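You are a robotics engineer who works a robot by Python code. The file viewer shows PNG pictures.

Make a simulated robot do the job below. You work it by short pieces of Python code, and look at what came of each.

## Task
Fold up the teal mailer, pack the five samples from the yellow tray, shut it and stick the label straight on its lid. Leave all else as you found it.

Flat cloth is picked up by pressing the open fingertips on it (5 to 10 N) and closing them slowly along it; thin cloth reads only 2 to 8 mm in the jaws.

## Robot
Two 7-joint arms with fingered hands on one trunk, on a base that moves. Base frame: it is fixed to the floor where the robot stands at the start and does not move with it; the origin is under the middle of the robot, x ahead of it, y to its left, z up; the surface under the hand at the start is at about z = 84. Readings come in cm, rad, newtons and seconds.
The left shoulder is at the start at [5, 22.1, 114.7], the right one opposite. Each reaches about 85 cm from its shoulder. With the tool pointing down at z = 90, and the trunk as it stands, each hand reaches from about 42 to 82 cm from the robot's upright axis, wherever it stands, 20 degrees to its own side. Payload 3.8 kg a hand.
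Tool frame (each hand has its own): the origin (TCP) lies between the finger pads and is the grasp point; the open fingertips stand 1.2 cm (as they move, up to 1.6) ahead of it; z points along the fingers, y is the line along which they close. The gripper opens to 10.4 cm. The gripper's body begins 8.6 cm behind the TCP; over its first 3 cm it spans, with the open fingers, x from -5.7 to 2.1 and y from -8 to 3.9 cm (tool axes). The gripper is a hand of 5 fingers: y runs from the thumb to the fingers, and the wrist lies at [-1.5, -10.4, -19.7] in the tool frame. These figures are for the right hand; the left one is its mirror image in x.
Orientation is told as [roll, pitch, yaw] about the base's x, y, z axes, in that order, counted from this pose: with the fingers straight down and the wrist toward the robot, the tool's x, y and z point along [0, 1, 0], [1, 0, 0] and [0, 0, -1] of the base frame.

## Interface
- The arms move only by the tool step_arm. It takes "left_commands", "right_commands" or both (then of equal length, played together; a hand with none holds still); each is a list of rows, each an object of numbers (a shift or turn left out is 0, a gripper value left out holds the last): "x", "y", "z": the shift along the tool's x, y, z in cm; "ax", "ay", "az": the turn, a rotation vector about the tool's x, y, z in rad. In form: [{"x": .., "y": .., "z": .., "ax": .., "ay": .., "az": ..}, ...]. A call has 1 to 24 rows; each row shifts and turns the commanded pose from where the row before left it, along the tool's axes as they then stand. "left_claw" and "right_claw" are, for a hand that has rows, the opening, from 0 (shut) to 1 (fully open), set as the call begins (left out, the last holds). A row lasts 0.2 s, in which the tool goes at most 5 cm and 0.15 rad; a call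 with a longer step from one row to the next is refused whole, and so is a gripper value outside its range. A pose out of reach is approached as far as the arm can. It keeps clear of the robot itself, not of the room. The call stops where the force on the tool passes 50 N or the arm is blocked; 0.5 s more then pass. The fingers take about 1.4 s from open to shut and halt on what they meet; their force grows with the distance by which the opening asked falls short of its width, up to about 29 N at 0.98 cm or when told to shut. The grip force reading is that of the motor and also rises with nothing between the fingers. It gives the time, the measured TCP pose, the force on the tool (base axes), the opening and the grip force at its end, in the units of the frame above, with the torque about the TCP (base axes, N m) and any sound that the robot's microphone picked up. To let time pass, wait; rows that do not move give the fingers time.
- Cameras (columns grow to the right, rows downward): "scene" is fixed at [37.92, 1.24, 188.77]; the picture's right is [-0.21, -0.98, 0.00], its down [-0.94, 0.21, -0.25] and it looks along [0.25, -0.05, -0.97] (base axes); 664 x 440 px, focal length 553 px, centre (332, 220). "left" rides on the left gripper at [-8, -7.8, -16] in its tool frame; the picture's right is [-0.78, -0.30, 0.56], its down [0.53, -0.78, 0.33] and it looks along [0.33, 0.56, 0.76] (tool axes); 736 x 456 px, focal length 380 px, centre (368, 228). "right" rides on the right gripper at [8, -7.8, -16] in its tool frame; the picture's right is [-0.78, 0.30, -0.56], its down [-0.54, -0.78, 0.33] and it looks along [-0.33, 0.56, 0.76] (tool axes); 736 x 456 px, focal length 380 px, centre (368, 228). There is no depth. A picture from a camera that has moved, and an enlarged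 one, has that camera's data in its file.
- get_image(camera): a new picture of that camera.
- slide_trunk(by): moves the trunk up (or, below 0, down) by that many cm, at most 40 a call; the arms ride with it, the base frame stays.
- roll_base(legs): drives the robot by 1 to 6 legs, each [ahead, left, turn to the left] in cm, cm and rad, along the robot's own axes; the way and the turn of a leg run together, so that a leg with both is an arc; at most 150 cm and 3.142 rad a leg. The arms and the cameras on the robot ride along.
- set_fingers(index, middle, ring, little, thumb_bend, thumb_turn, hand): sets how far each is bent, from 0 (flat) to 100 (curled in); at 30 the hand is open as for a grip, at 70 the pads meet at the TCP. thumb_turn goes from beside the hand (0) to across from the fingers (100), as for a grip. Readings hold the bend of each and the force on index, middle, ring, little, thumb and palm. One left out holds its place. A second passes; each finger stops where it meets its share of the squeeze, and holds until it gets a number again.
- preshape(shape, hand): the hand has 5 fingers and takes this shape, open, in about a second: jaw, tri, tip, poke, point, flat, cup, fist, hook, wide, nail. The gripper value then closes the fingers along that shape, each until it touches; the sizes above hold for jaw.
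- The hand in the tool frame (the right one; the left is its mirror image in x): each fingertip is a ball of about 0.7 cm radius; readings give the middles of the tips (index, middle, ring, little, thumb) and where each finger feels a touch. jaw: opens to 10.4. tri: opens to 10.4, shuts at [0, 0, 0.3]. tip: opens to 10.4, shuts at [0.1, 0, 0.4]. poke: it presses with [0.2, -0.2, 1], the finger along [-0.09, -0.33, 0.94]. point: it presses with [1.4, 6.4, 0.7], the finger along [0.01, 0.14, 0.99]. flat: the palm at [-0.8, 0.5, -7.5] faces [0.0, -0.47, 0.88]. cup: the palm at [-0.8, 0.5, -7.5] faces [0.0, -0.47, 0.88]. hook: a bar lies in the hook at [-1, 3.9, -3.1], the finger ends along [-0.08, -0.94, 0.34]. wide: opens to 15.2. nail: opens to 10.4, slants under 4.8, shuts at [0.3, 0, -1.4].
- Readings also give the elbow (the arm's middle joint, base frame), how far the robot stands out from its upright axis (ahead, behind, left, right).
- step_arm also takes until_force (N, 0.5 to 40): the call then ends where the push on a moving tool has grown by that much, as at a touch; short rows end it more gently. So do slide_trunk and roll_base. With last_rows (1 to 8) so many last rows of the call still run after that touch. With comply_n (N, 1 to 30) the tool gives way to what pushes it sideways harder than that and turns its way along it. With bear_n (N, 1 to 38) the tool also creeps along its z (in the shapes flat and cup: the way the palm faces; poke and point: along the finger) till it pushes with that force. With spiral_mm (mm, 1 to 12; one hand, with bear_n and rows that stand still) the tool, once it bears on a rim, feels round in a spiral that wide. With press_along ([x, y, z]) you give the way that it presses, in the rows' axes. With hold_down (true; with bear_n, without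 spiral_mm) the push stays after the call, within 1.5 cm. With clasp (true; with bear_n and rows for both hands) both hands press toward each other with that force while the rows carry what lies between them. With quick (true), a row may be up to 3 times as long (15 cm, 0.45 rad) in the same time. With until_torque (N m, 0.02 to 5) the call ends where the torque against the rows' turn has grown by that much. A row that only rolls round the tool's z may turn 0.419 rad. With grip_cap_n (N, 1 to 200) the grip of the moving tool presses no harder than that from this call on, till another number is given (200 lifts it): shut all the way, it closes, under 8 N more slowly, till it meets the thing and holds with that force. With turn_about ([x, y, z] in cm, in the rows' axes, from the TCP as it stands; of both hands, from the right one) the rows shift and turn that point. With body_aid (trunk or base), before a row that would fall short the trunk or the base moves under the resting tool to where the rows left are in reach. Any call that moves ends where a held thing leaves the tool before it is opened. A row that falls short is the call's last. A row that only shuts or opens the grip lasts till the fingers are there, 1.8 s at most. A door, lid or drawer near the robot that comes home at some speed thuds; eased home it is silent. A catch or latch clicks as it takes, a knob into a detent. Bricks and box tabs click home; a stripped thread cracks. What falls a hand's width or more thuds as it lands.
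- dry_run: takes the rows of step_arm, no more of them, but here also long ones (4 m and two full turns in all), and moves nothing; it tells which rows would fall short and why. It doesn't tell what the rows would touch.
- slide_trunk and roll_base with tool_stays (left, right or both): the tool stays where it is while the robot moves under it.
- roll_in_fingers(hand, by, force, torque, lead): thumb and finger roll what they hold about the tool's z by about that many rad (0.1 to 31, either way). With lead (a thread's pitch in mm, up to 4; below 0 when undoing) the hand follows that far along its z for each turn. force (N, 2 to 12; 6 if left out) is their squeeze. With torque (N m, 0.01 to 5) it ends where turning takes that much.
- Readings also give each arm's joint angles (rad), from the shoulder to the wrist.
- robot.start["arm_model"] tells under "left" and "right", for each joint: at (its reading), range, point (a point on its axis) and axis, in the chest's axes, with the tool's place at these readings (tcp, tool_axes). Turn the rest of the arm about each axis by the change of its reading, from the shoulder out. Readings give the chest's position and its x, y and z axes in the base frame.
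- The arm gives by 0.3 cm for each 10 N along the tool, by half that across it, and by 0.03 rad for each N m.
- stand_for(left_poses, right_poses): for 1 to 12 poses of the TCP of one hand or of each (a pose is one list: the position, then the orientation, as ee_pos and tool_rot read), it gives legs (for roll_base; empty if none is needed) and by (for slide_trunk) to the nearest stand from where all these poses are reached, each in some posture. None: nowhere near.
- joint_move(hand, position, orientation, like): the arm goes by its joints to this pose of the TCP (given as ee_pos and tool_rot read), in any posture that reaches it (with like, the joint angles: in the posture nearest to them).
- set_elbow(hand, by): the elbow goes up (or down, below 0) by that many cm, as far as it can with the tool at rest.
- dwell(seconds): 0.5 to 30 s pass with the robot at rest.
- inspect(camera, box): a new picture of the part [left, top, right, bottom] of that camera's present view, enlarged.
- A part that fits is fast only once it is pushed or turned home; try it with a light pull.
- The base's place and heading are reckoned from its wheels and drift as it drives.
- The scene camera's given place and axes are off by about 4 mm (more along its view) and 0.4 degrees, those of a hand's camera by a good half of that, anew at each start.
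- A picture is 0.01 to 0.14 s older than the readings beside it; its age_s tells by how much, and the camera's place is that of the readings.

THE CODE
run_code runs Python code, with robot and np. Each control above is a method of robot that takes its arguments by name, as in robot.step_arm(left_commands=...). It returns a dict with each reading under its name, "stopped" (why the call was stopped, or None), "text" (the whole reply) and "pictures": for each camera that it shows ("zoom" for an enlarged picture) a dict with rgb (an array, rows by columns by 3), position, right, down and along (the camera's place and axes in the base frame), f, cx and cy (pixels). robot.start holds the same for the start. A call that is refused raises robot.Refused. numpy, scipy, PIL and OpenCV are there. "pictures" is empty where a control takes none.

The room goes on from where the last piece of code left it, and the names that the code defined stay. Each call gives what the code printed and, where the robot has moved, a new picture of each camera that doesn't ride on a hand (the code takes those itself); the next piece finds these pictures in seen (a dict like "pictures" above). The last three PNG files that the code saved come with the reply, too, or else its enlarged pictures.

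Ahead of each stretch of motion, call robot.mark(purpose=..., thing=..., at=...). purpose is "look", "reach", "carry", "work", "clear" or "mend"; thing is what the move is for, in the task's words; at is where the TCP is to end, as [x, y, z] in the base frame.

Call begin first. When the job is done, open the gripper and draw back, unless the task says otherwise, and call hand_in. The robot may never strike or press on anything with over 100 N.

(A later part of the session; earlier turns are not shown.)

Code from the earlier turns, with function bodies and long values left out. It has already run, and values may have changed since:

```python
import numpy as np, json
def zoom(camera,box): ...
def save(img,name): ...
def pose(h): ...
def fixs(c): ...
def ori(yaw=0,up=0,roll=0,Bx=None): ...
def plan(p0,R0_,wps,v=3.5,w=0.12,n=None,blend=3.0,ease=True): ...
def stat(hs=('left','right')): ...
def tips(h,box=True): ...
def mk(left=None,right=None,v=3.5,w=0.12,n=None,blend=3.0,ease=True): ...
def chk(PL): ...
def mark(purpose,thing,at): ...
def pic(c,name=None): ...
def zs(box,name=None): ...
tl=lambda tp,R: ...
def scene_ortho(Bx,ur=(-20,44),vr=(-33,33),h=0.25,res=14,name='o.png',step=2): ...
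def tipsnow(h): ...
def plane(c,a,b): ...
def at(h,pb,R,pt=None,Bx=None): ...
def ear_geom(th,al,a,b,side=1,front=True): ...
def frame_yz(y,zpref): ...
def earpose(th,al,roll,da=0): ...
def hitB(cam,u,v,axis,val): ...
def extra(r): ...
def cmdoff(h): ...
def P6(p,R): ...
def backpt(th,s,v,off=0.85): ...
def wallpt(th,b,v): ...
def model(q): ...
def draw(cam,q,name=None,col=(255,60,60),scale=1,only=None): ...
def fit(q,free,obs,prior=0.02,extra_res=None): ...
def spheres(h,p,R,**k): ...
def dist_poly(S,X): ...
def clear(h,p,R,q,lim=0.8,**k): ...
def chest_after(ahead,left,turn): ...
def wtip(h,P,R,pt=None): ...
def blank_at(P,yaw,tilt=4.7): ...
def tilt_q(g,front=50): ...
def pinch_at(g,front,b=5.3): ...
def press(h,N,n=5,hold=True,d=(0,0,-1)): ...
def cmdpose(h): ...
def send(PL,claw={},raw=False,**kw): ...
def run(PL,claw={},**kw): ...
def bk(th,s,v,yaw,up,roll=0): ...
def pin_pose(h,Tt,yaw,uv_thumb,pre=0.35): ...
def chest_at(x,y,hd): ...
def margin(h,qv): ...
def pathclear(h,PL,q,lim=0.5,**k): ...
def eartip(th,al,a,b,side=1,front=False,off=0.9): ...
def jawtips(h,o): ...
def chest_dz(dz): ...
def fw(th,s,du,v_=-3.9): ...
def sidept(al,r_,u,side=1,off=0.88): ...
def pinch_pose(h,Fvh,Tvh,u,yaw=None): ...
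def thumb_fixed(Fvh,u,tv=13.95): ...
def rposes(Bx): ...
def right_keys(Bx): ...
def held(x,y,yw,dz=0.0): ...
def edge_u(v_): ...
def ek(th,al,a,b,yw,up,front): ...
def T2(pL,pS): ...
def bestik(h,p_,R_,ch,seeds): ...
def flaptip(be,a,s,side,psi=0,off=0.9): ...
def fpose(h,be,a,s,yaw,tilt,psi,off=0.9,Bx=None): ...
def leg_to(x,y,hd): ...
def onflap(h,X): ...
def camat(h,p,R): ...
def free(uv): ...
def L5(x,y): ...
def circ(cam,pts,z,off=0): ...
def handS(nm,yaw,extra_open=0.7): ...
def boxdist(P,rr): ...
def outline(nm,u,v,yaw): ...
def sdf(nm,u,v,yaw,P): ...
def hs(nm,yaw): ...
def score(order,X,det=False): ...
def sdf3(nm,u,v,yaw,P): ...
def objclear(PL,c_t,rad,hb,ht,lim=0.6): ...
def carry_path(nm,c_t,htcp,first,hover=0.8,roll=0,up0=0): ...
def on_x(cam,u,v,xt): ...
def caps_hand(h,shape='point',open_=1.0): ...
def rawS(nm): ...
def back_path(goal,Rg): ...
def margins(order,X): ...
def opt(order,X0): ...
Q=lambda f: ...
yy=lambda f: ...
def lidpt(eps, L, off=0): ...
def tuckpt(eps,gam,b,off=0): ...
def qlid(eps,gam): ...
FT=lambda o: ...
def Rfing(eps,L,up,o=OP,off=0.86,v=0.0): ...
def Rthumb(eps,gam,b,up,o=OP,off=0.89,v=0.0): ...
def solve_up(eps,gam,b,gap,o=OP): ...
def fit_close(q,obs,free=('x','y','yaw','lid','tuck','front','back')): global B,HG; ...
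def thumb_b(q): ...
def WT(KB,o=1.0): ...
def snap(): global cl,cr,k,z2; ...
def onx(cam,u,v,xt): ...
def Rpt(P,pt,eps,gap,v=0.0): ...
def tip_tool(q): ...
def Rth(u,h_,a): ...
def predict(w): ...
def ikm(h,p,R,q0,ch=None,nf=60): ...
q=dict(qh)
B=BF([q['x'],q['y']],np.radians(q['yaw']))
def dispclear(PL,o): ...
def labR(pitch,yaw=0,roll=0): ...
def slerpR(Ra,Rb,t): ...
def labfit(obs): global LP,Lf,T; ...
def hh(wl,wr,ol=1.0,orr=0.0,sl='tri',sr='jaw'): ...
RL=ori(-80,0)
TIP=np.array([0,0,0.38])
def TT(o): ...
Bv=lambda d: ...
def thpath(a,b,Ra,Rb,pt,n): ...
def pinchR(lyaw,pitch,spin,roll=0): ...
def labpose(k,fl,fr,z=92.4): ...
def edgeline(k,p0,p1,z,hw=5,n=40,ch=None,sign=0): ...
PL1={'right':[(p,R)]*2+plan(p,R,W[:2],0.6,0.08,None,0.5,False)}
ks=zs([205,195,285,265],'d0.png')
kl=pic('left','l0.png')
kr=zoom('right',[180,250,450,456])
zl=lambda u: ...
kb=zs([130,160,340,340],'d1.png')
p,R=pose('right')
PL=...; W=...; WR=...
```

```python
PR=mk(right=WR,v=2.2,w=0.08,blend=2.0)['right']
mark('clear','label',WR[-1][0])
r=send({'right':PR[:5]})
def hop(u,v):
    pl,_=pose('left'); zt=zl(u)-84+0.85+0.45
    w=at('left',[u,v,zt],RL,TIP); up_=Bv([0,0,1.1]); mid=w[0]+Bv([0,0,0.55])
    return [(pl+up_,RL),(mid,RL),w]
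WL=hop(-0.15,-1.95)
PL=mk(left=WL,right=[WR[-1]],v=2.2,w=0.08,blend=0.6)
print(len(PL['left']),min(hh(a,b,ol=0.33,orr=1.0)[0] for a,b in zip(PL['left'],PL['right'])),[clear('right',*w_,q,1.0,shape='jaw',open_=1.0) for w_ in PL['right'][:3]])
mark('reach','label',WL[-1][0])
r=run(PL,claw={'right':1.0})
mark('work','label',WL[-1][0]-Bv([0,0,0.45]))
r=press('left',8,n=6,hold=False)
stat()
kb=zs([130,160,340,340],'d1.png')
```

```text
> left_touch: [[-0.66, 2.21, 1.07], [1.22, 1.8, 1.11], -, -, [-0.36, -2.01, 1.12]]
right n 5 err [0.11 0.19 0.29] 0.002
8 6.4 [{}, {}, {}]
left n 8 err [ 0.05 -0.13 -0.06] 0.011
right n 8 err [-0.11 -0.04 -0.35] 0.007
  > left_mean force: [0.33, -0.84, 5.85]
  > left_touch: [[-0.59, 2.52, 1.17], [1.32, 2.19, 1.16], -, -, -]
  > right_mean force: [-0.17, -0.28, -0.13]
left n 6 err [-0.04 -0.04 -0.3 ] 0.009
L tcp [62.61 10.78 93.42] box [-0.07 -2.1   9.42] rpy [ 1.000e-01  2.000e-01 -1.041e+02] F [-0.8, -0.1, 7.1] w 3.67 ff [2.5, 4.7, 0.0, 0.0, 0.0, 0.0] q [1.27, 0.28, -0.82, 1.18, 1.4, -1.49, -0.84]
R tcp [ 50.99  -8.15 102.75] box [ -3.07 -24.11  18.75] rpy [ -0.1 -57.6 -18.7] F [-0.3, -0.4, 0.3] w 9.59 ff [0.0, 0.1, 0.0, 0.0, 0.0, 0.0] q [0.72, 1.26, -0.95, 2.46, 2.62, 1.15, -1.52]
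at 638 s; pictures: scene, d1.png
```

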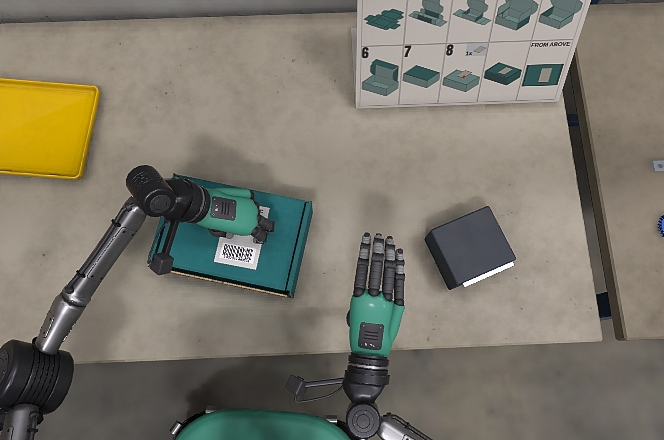

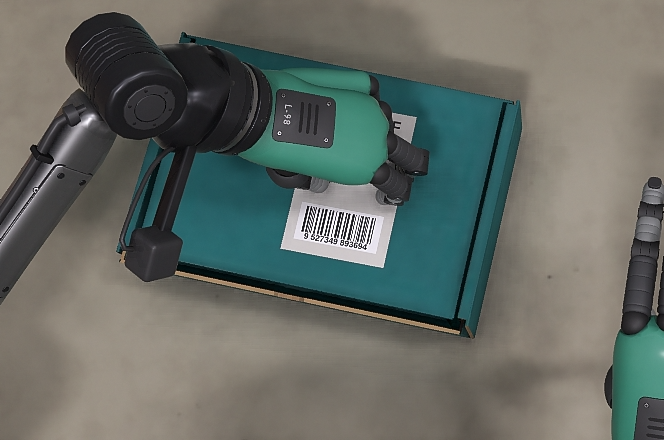

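```python
def rock(a1,N=8,n0=0,n=4,n1=2):
    p,R=pose('left'); c=p+R@np.array([0,0,1.15]); Q=[]
    for t in [0]*n0+list(np.linspace(0,1,n+1)[1:])+[1]*n1:
        Rt=slerpR(R,ori(-80,a1),t); Q.append((c-Rt@np.array([0,0,1.15]),Rt))
    r=send({'left':Q},bear_n=N,press_along=[float(x) for x in R.T@np.array([0,0,-1.])])
    p,R=pose('left'); print('   ff',r['left_finger forces'],'F',r['left_force'],[B.b(p+R@np.array(t)).round(2).tolist() for t in r['left_touch'] if t is not None]); return r
mark('work','label',pose('left')[0])
r=rock(3.0,n=3,n1=2)
stat(('left',))
```

```text
> left_mean force: [0.86, 0.24, 8.24]
  > left_touch: [-, -, -, -, [-0.35, -2.77, 1.04]]
  > right_mean force: [0.27, 0.07, -0.06]
left n 5 err [ 0.13  0.15 -0.06] 0.012
   ff [0.0, 0.0, 0.1, 0.0, 7.7, 0.0] F [0.3, -0.2, 7.7] [[-0.85, 0.77, 8.21]]
L tcp [62.76 10.99 93.36] box [-0.02 -1.85  9.36] rpy [  -0.2   -2.3 -103.5] F [0.3, -0.2, 7.7] w 3.54 ff [0.0, 0.0, 0.1, 0.0, 7.7, 0.0] q [1.25, 0.29, -0.8, 1.2, 1.42, -1.47, -0.85]
at 640 s; pictures: scene
```

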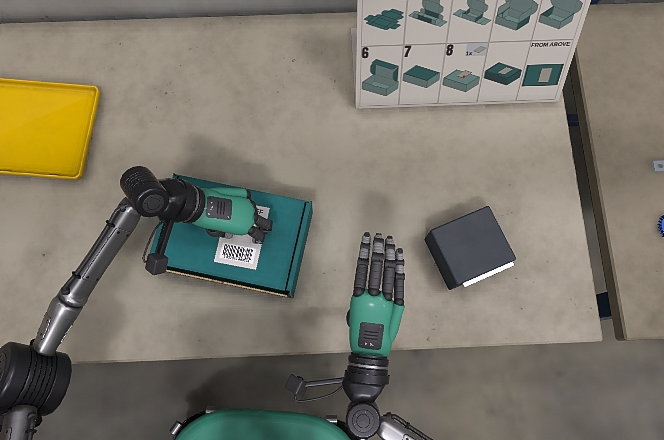

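```python
def hop(u,v,a):
    pl,R=pose('left'); zt=zl(u)-84+0.85+0.45; Rt=ori(-80,a)
    w=at('left',[u,v,zt],Rt,TIP)
    return [(pl+Bv([0,0,0.9]),R),(w[0]+Bv([0,0,0.6]),Rt),w]
WL=hop(-3.85,-1.95,2.5)
mark('reach','label',WL[-1][0]); r=run(mk(left=WL,v=1.4,w=0.08,blend=0.6))
mark('work','label',WL[-1][0]-Bv([0,0,0.4]))
r=rock(2.5,n=1,n1=4)
r=rock(-1.5,n=3,n1=2)
stat(('left',))
kb=zs([130,160,340,340],'d1.png')
```

```text
left n 5 err [-0.01  0.04 -0.22] 0.008
  > left_mean force: [0.66, 0.94, 7.75]
  > left_touch: [-, -, -, -, [-0.27, -2.79, 1.19]]
  > right_mean force: [0.14, -0.12, -0.2]
left n 5 err [-0.22 -0.03 -0.02] 0.006
   ff [0.0, 0.0, 0.0, 0.0, 7.6, 0.1] F [1.0, 0.3, 7.7] [[-4.8, 0.63, 8.07]]
  > left_mean force: [-0.02, -0.14, 7.48]
  > left_touch: [[-0.75, 2.44, 1.17], [1.34, 2.16, 1.08], -, -, -]
  > right_mean force: [-0.24, -0.27, -0.05]
left n 5 err [ 0.06 -0.16 -0.09] 0.014
   ff [3.0, 5.3, 0.0, 0.0, 0.1, 0.0] F [0.5, -0.2, 8.9] [[-4.24, -4.74, 8.07], [-2.24, -4.1, 8.18]]
L tcp [59.02 12.23 93.28] box [-3.94 -2.22  9.28] rpy [   0.4    0.9 -103.6] F [0.5, -0.2, 8.9] w 3.56 ff [3.0, 5.3, 0.0, 0.0, 0.1, 0.0] q [1.18, 0.36, -0.81, 1.42, 1.38, -1.5, -0.72]
at 644 s; pictures: scene, d1.png
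```

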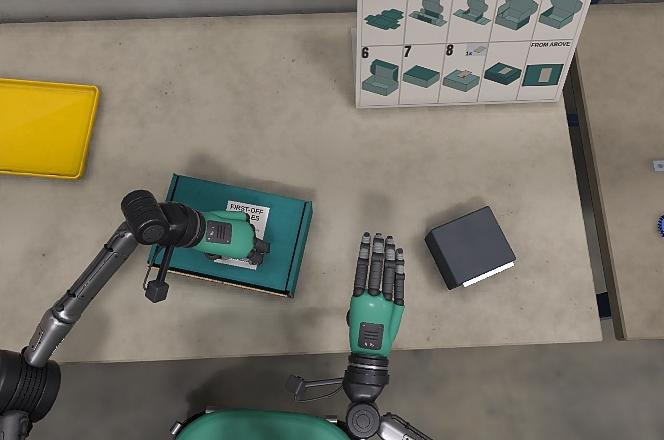

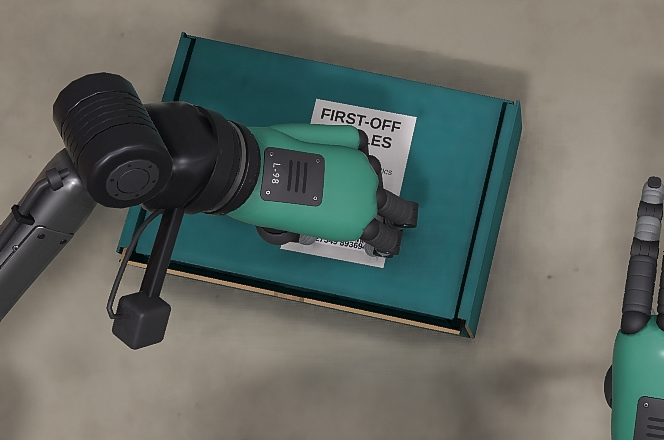

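```python
for uc in (-3.7,0.1,3.9):
    WL=hop(uc-0.7,0.45,-4)
    WL[-1]=(WL[-1][0]+Bv([0,0,0.2]),WL[-1][1]); WL[1]=(WL[1][0]+Bv([0,0,0.2]),WL[1][1])
    mark('reach','label',WL[-1][0]); r=run(mk(left=WL,v=1.4,w=0.08,blend=0.6))
    mark('work','label',WL[-1][0]-Bv([0,0,0.4]))
    r=rock(-4,n=1,n1=5)
    if r['stopped']: break
stat(('left',))
```

```text
left n 4 err [ 0.02  0.15 -0.2 ] 0.013
  > left_mean force: [0.37, -1.47, 7.21]
  > left_touch: [[-0.64, 2.42, 1.22], [1.41, 2.17, 1.18], -, -, -]
  > right_mean force: [-0.09, 0.15, 0.15]
left n 6 err [ 0.11 -0.11 -0.14] 0.015
   ff [5.0, 3.5, 0.1, 0.0, 0.2, 0.0] F [0.4, -2.0, 8.0] [[-4.53, -1.89, 8.08], [-2.55, -1.3, 8.16]]
left n 5 err [-0.03  0.1  -0.43] 0.009
  > left_mean force: [-0.46, -0.81, 7.49]
  > left_touch: [[-0.7, 2.52, 1.19], [1.33, 2.24, 1.15], -, -, -]
  > right_mean force: [-0.03, -0.13, -0.17]
left n 6 err [-0.13 -0.13 -0.  ] 0.014
   ff [7.3, 2.2, 0.1, 0.0, 0.0, 0.1] F [0.2, -0.8, 9.0] [[-0.99, -2.2, 8.18], [0.96, -1.58, 8.25]]
left n 5 err [ 0.19 -0.03 -0.21] 0.004
  > left_mean force: [-1.15, -0.56, 7.19]
  > left_touch: [[-0.45, 2.53, 1.21], [1.34, 2.16, 1.13], -, -, -]
  > right_mean force: [0.05, 0.01, 0.02]
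left n 6 err [-0.01 -0.05 -0.24] 0.009
   ff [0.9, 6.3, 0.1, 0.0, 0.0, 0.0] F [-1.2, -1.1, 6.9] [[3.4, -2.07, 8.3], [5.1, -1.39, 8.41]]
L tcp [66.81 11.69 93.67] box [3.4  0.42 9.67] rpy [   0.2    3.6 -103.5] F [-1.2, -1.1, 6.9] w 3.57 ff [0.9, 6.3, 0.1, 0.0, 0.0, 0.0] q [1.38, 0.19, -0.82, 0.91, 1.35, -1.52, -0.97]
at 653 s; pictures: scene
```

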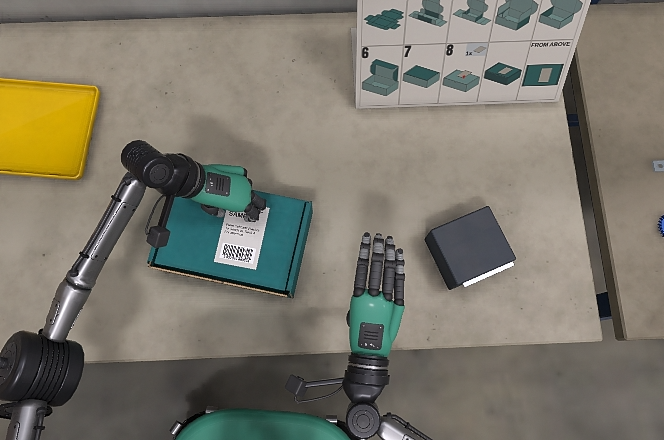

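```python
pl,Rl_=pose('left')
WL=[(pl+Bv([0,0.3,4.0]),Rl_),(B.w([-2,19,22]),ori(-55,8))]
PL=mk(left=WL,v=2.4,w=0.08,blend=2.0); print(chk(PL)); pathclear('left',PL,q,0.5,shape='tri',open_=1.0)
mark('clear','label',WL[-1][0])
r=send({'left':PL['left'][:2]})
r=run(mk(left=WL[1:],v=2.4,w=0.08),claw={'left':1.0})
stat()
kb=zs([130,160,340,340],'d1.png')
kl=pic('left','l0.png')
kr=pic('right','r1.png')
```

```text
True
left n 2 err [-0.2   0.17 -0.26] 0.01
left n 10 err [ 0.1   0.03 -0.07] 0.005
L tcp [ 69.46  30.9  105.93] box [-1.92 19.07 21.93] rpy [  0.   -8.2 -78.6] F [0.6, -0.3, -0.3] w 9.58 ff [0.0, 0.0, 0.1, 0.0, 0.0, 0.0] q [1.23, 0.71, -0.48, 1.41, 1.51, -1.57, -0.61]
R tcp [ 51.07  -8.21 102.69] box [ -2.98 -24.13  18.69] rpy [ -0.2 -57.6 -18.7] F [-0.5, -0.4, 0.0] w 9.59 ff [0.0, 0.0, 0.0, 0.0, 0.0, 0.0] q [0.72, 1.26, -0.95, 2.46, 2.62, 1.15, -1.52]
at 659 s; pictures: scene, d1.png, l0.png, r1.png
```

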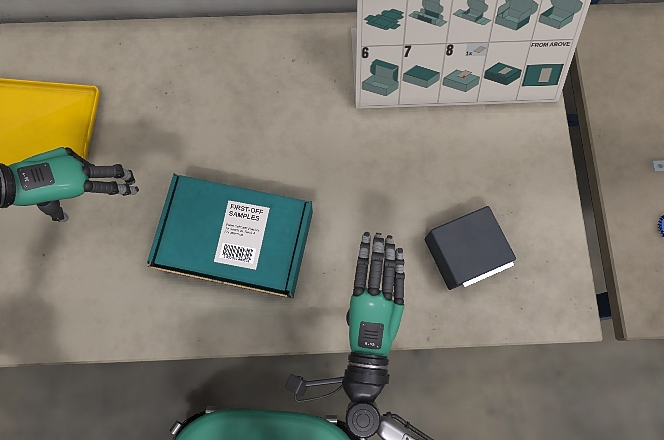

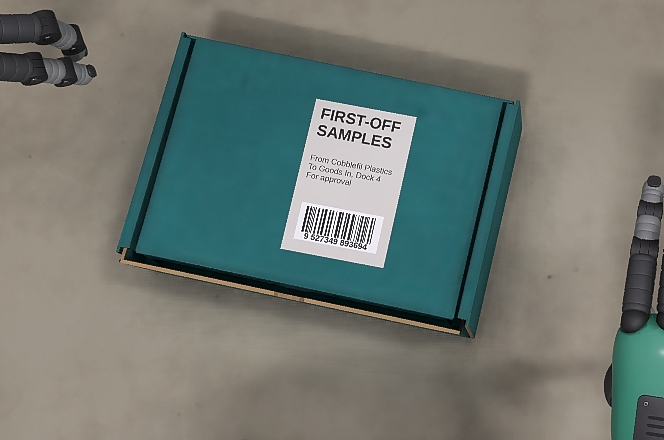

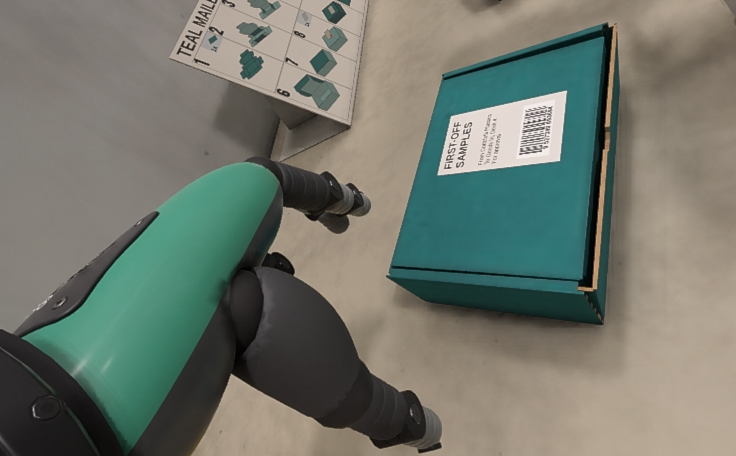

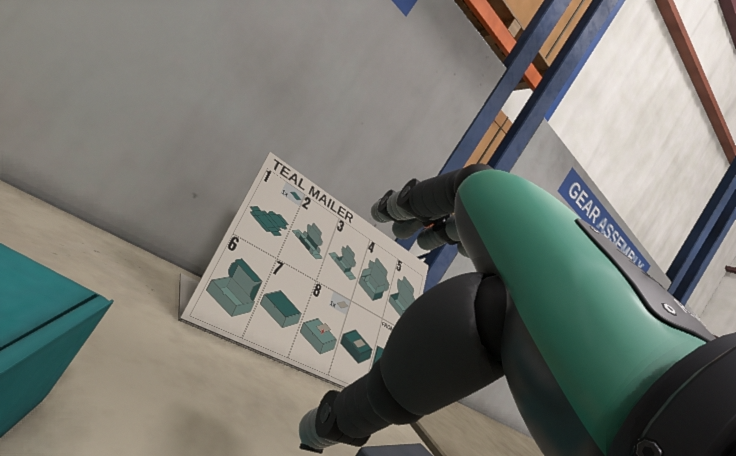

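```python
print('label far',edgeline(kb,(319,99),(413,116),zl(5.7),3),'near',edgeline(kb,(285,249),(380,267),zl(-5.7),3),'left',edgeline(kb,(315,104),(282,243),lambda a:zl(5.4-10.8*a),3),'right',edgeline(kb,(416,122),(385,262),lambda a:zl(5.4-10.8*a),3))
print('hinge',edgeline(kb,(205,39),(495,97),92.5,4),'lid front',edgeline(kb,(145,253),(450,317),91.8,4))
k1=zoom('left',[380,10,660,340]); save(k1['rgb'],'l0.png')
k2=zs([470,30,580,105],'d2.png')
k3=zs([205,190,290,280],'d0.png')
```

```text
label far (0.58, array([ 5.84, -1.7 ]), 0.009) near (0.64, array([-5.58, -1.88]), 0.008) left (0.43, array([0.03, 2.09]), 0.006) right (0.52, array([ 0.15, -5.57]), 0.008)
hinge (-0.59, array([8.6, 0.2]), 0.009) lid front (-0.53, array([-8.05,  0.69]), 0.007)
at 662 s; pictures: l0.png, d2.png, d0.png
```

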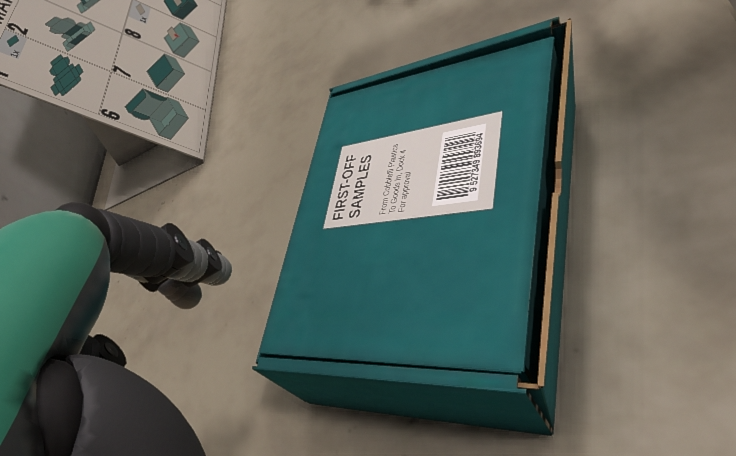

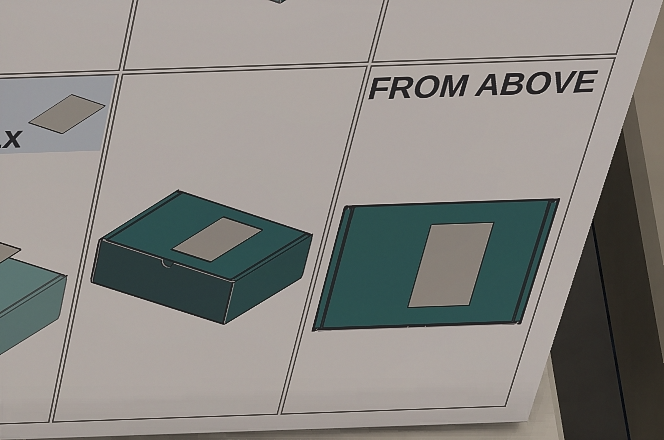

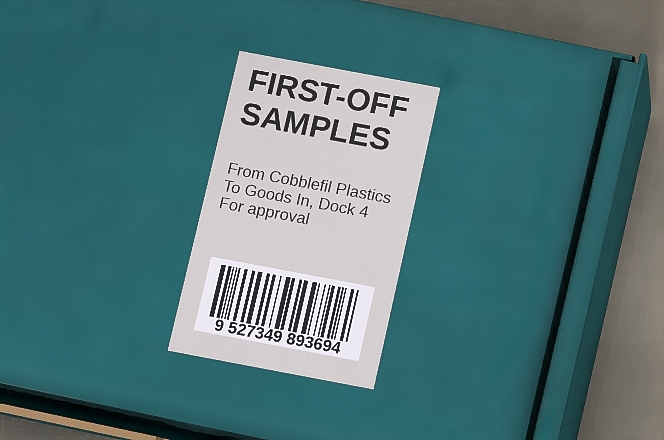

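```python
k=pic('scene'); s0=robot.start['pictures']['scene']['rgb']
save(np.vstack([s0,k['rgb']]),'cmp.png')
```

```text
at 664 s; pictures: cmp.png
```

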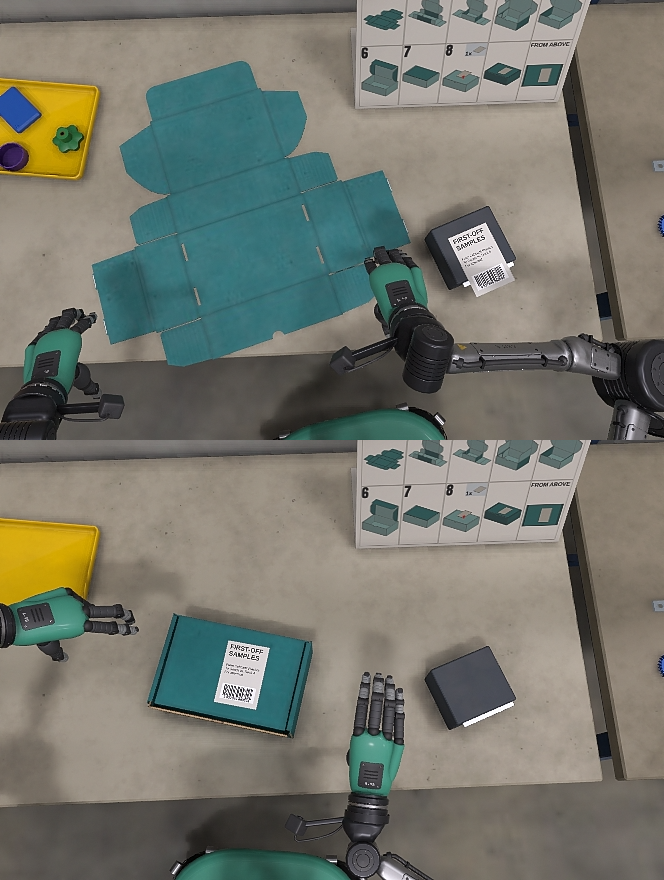

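Request:
hand_in()

```text
Handed in.
```

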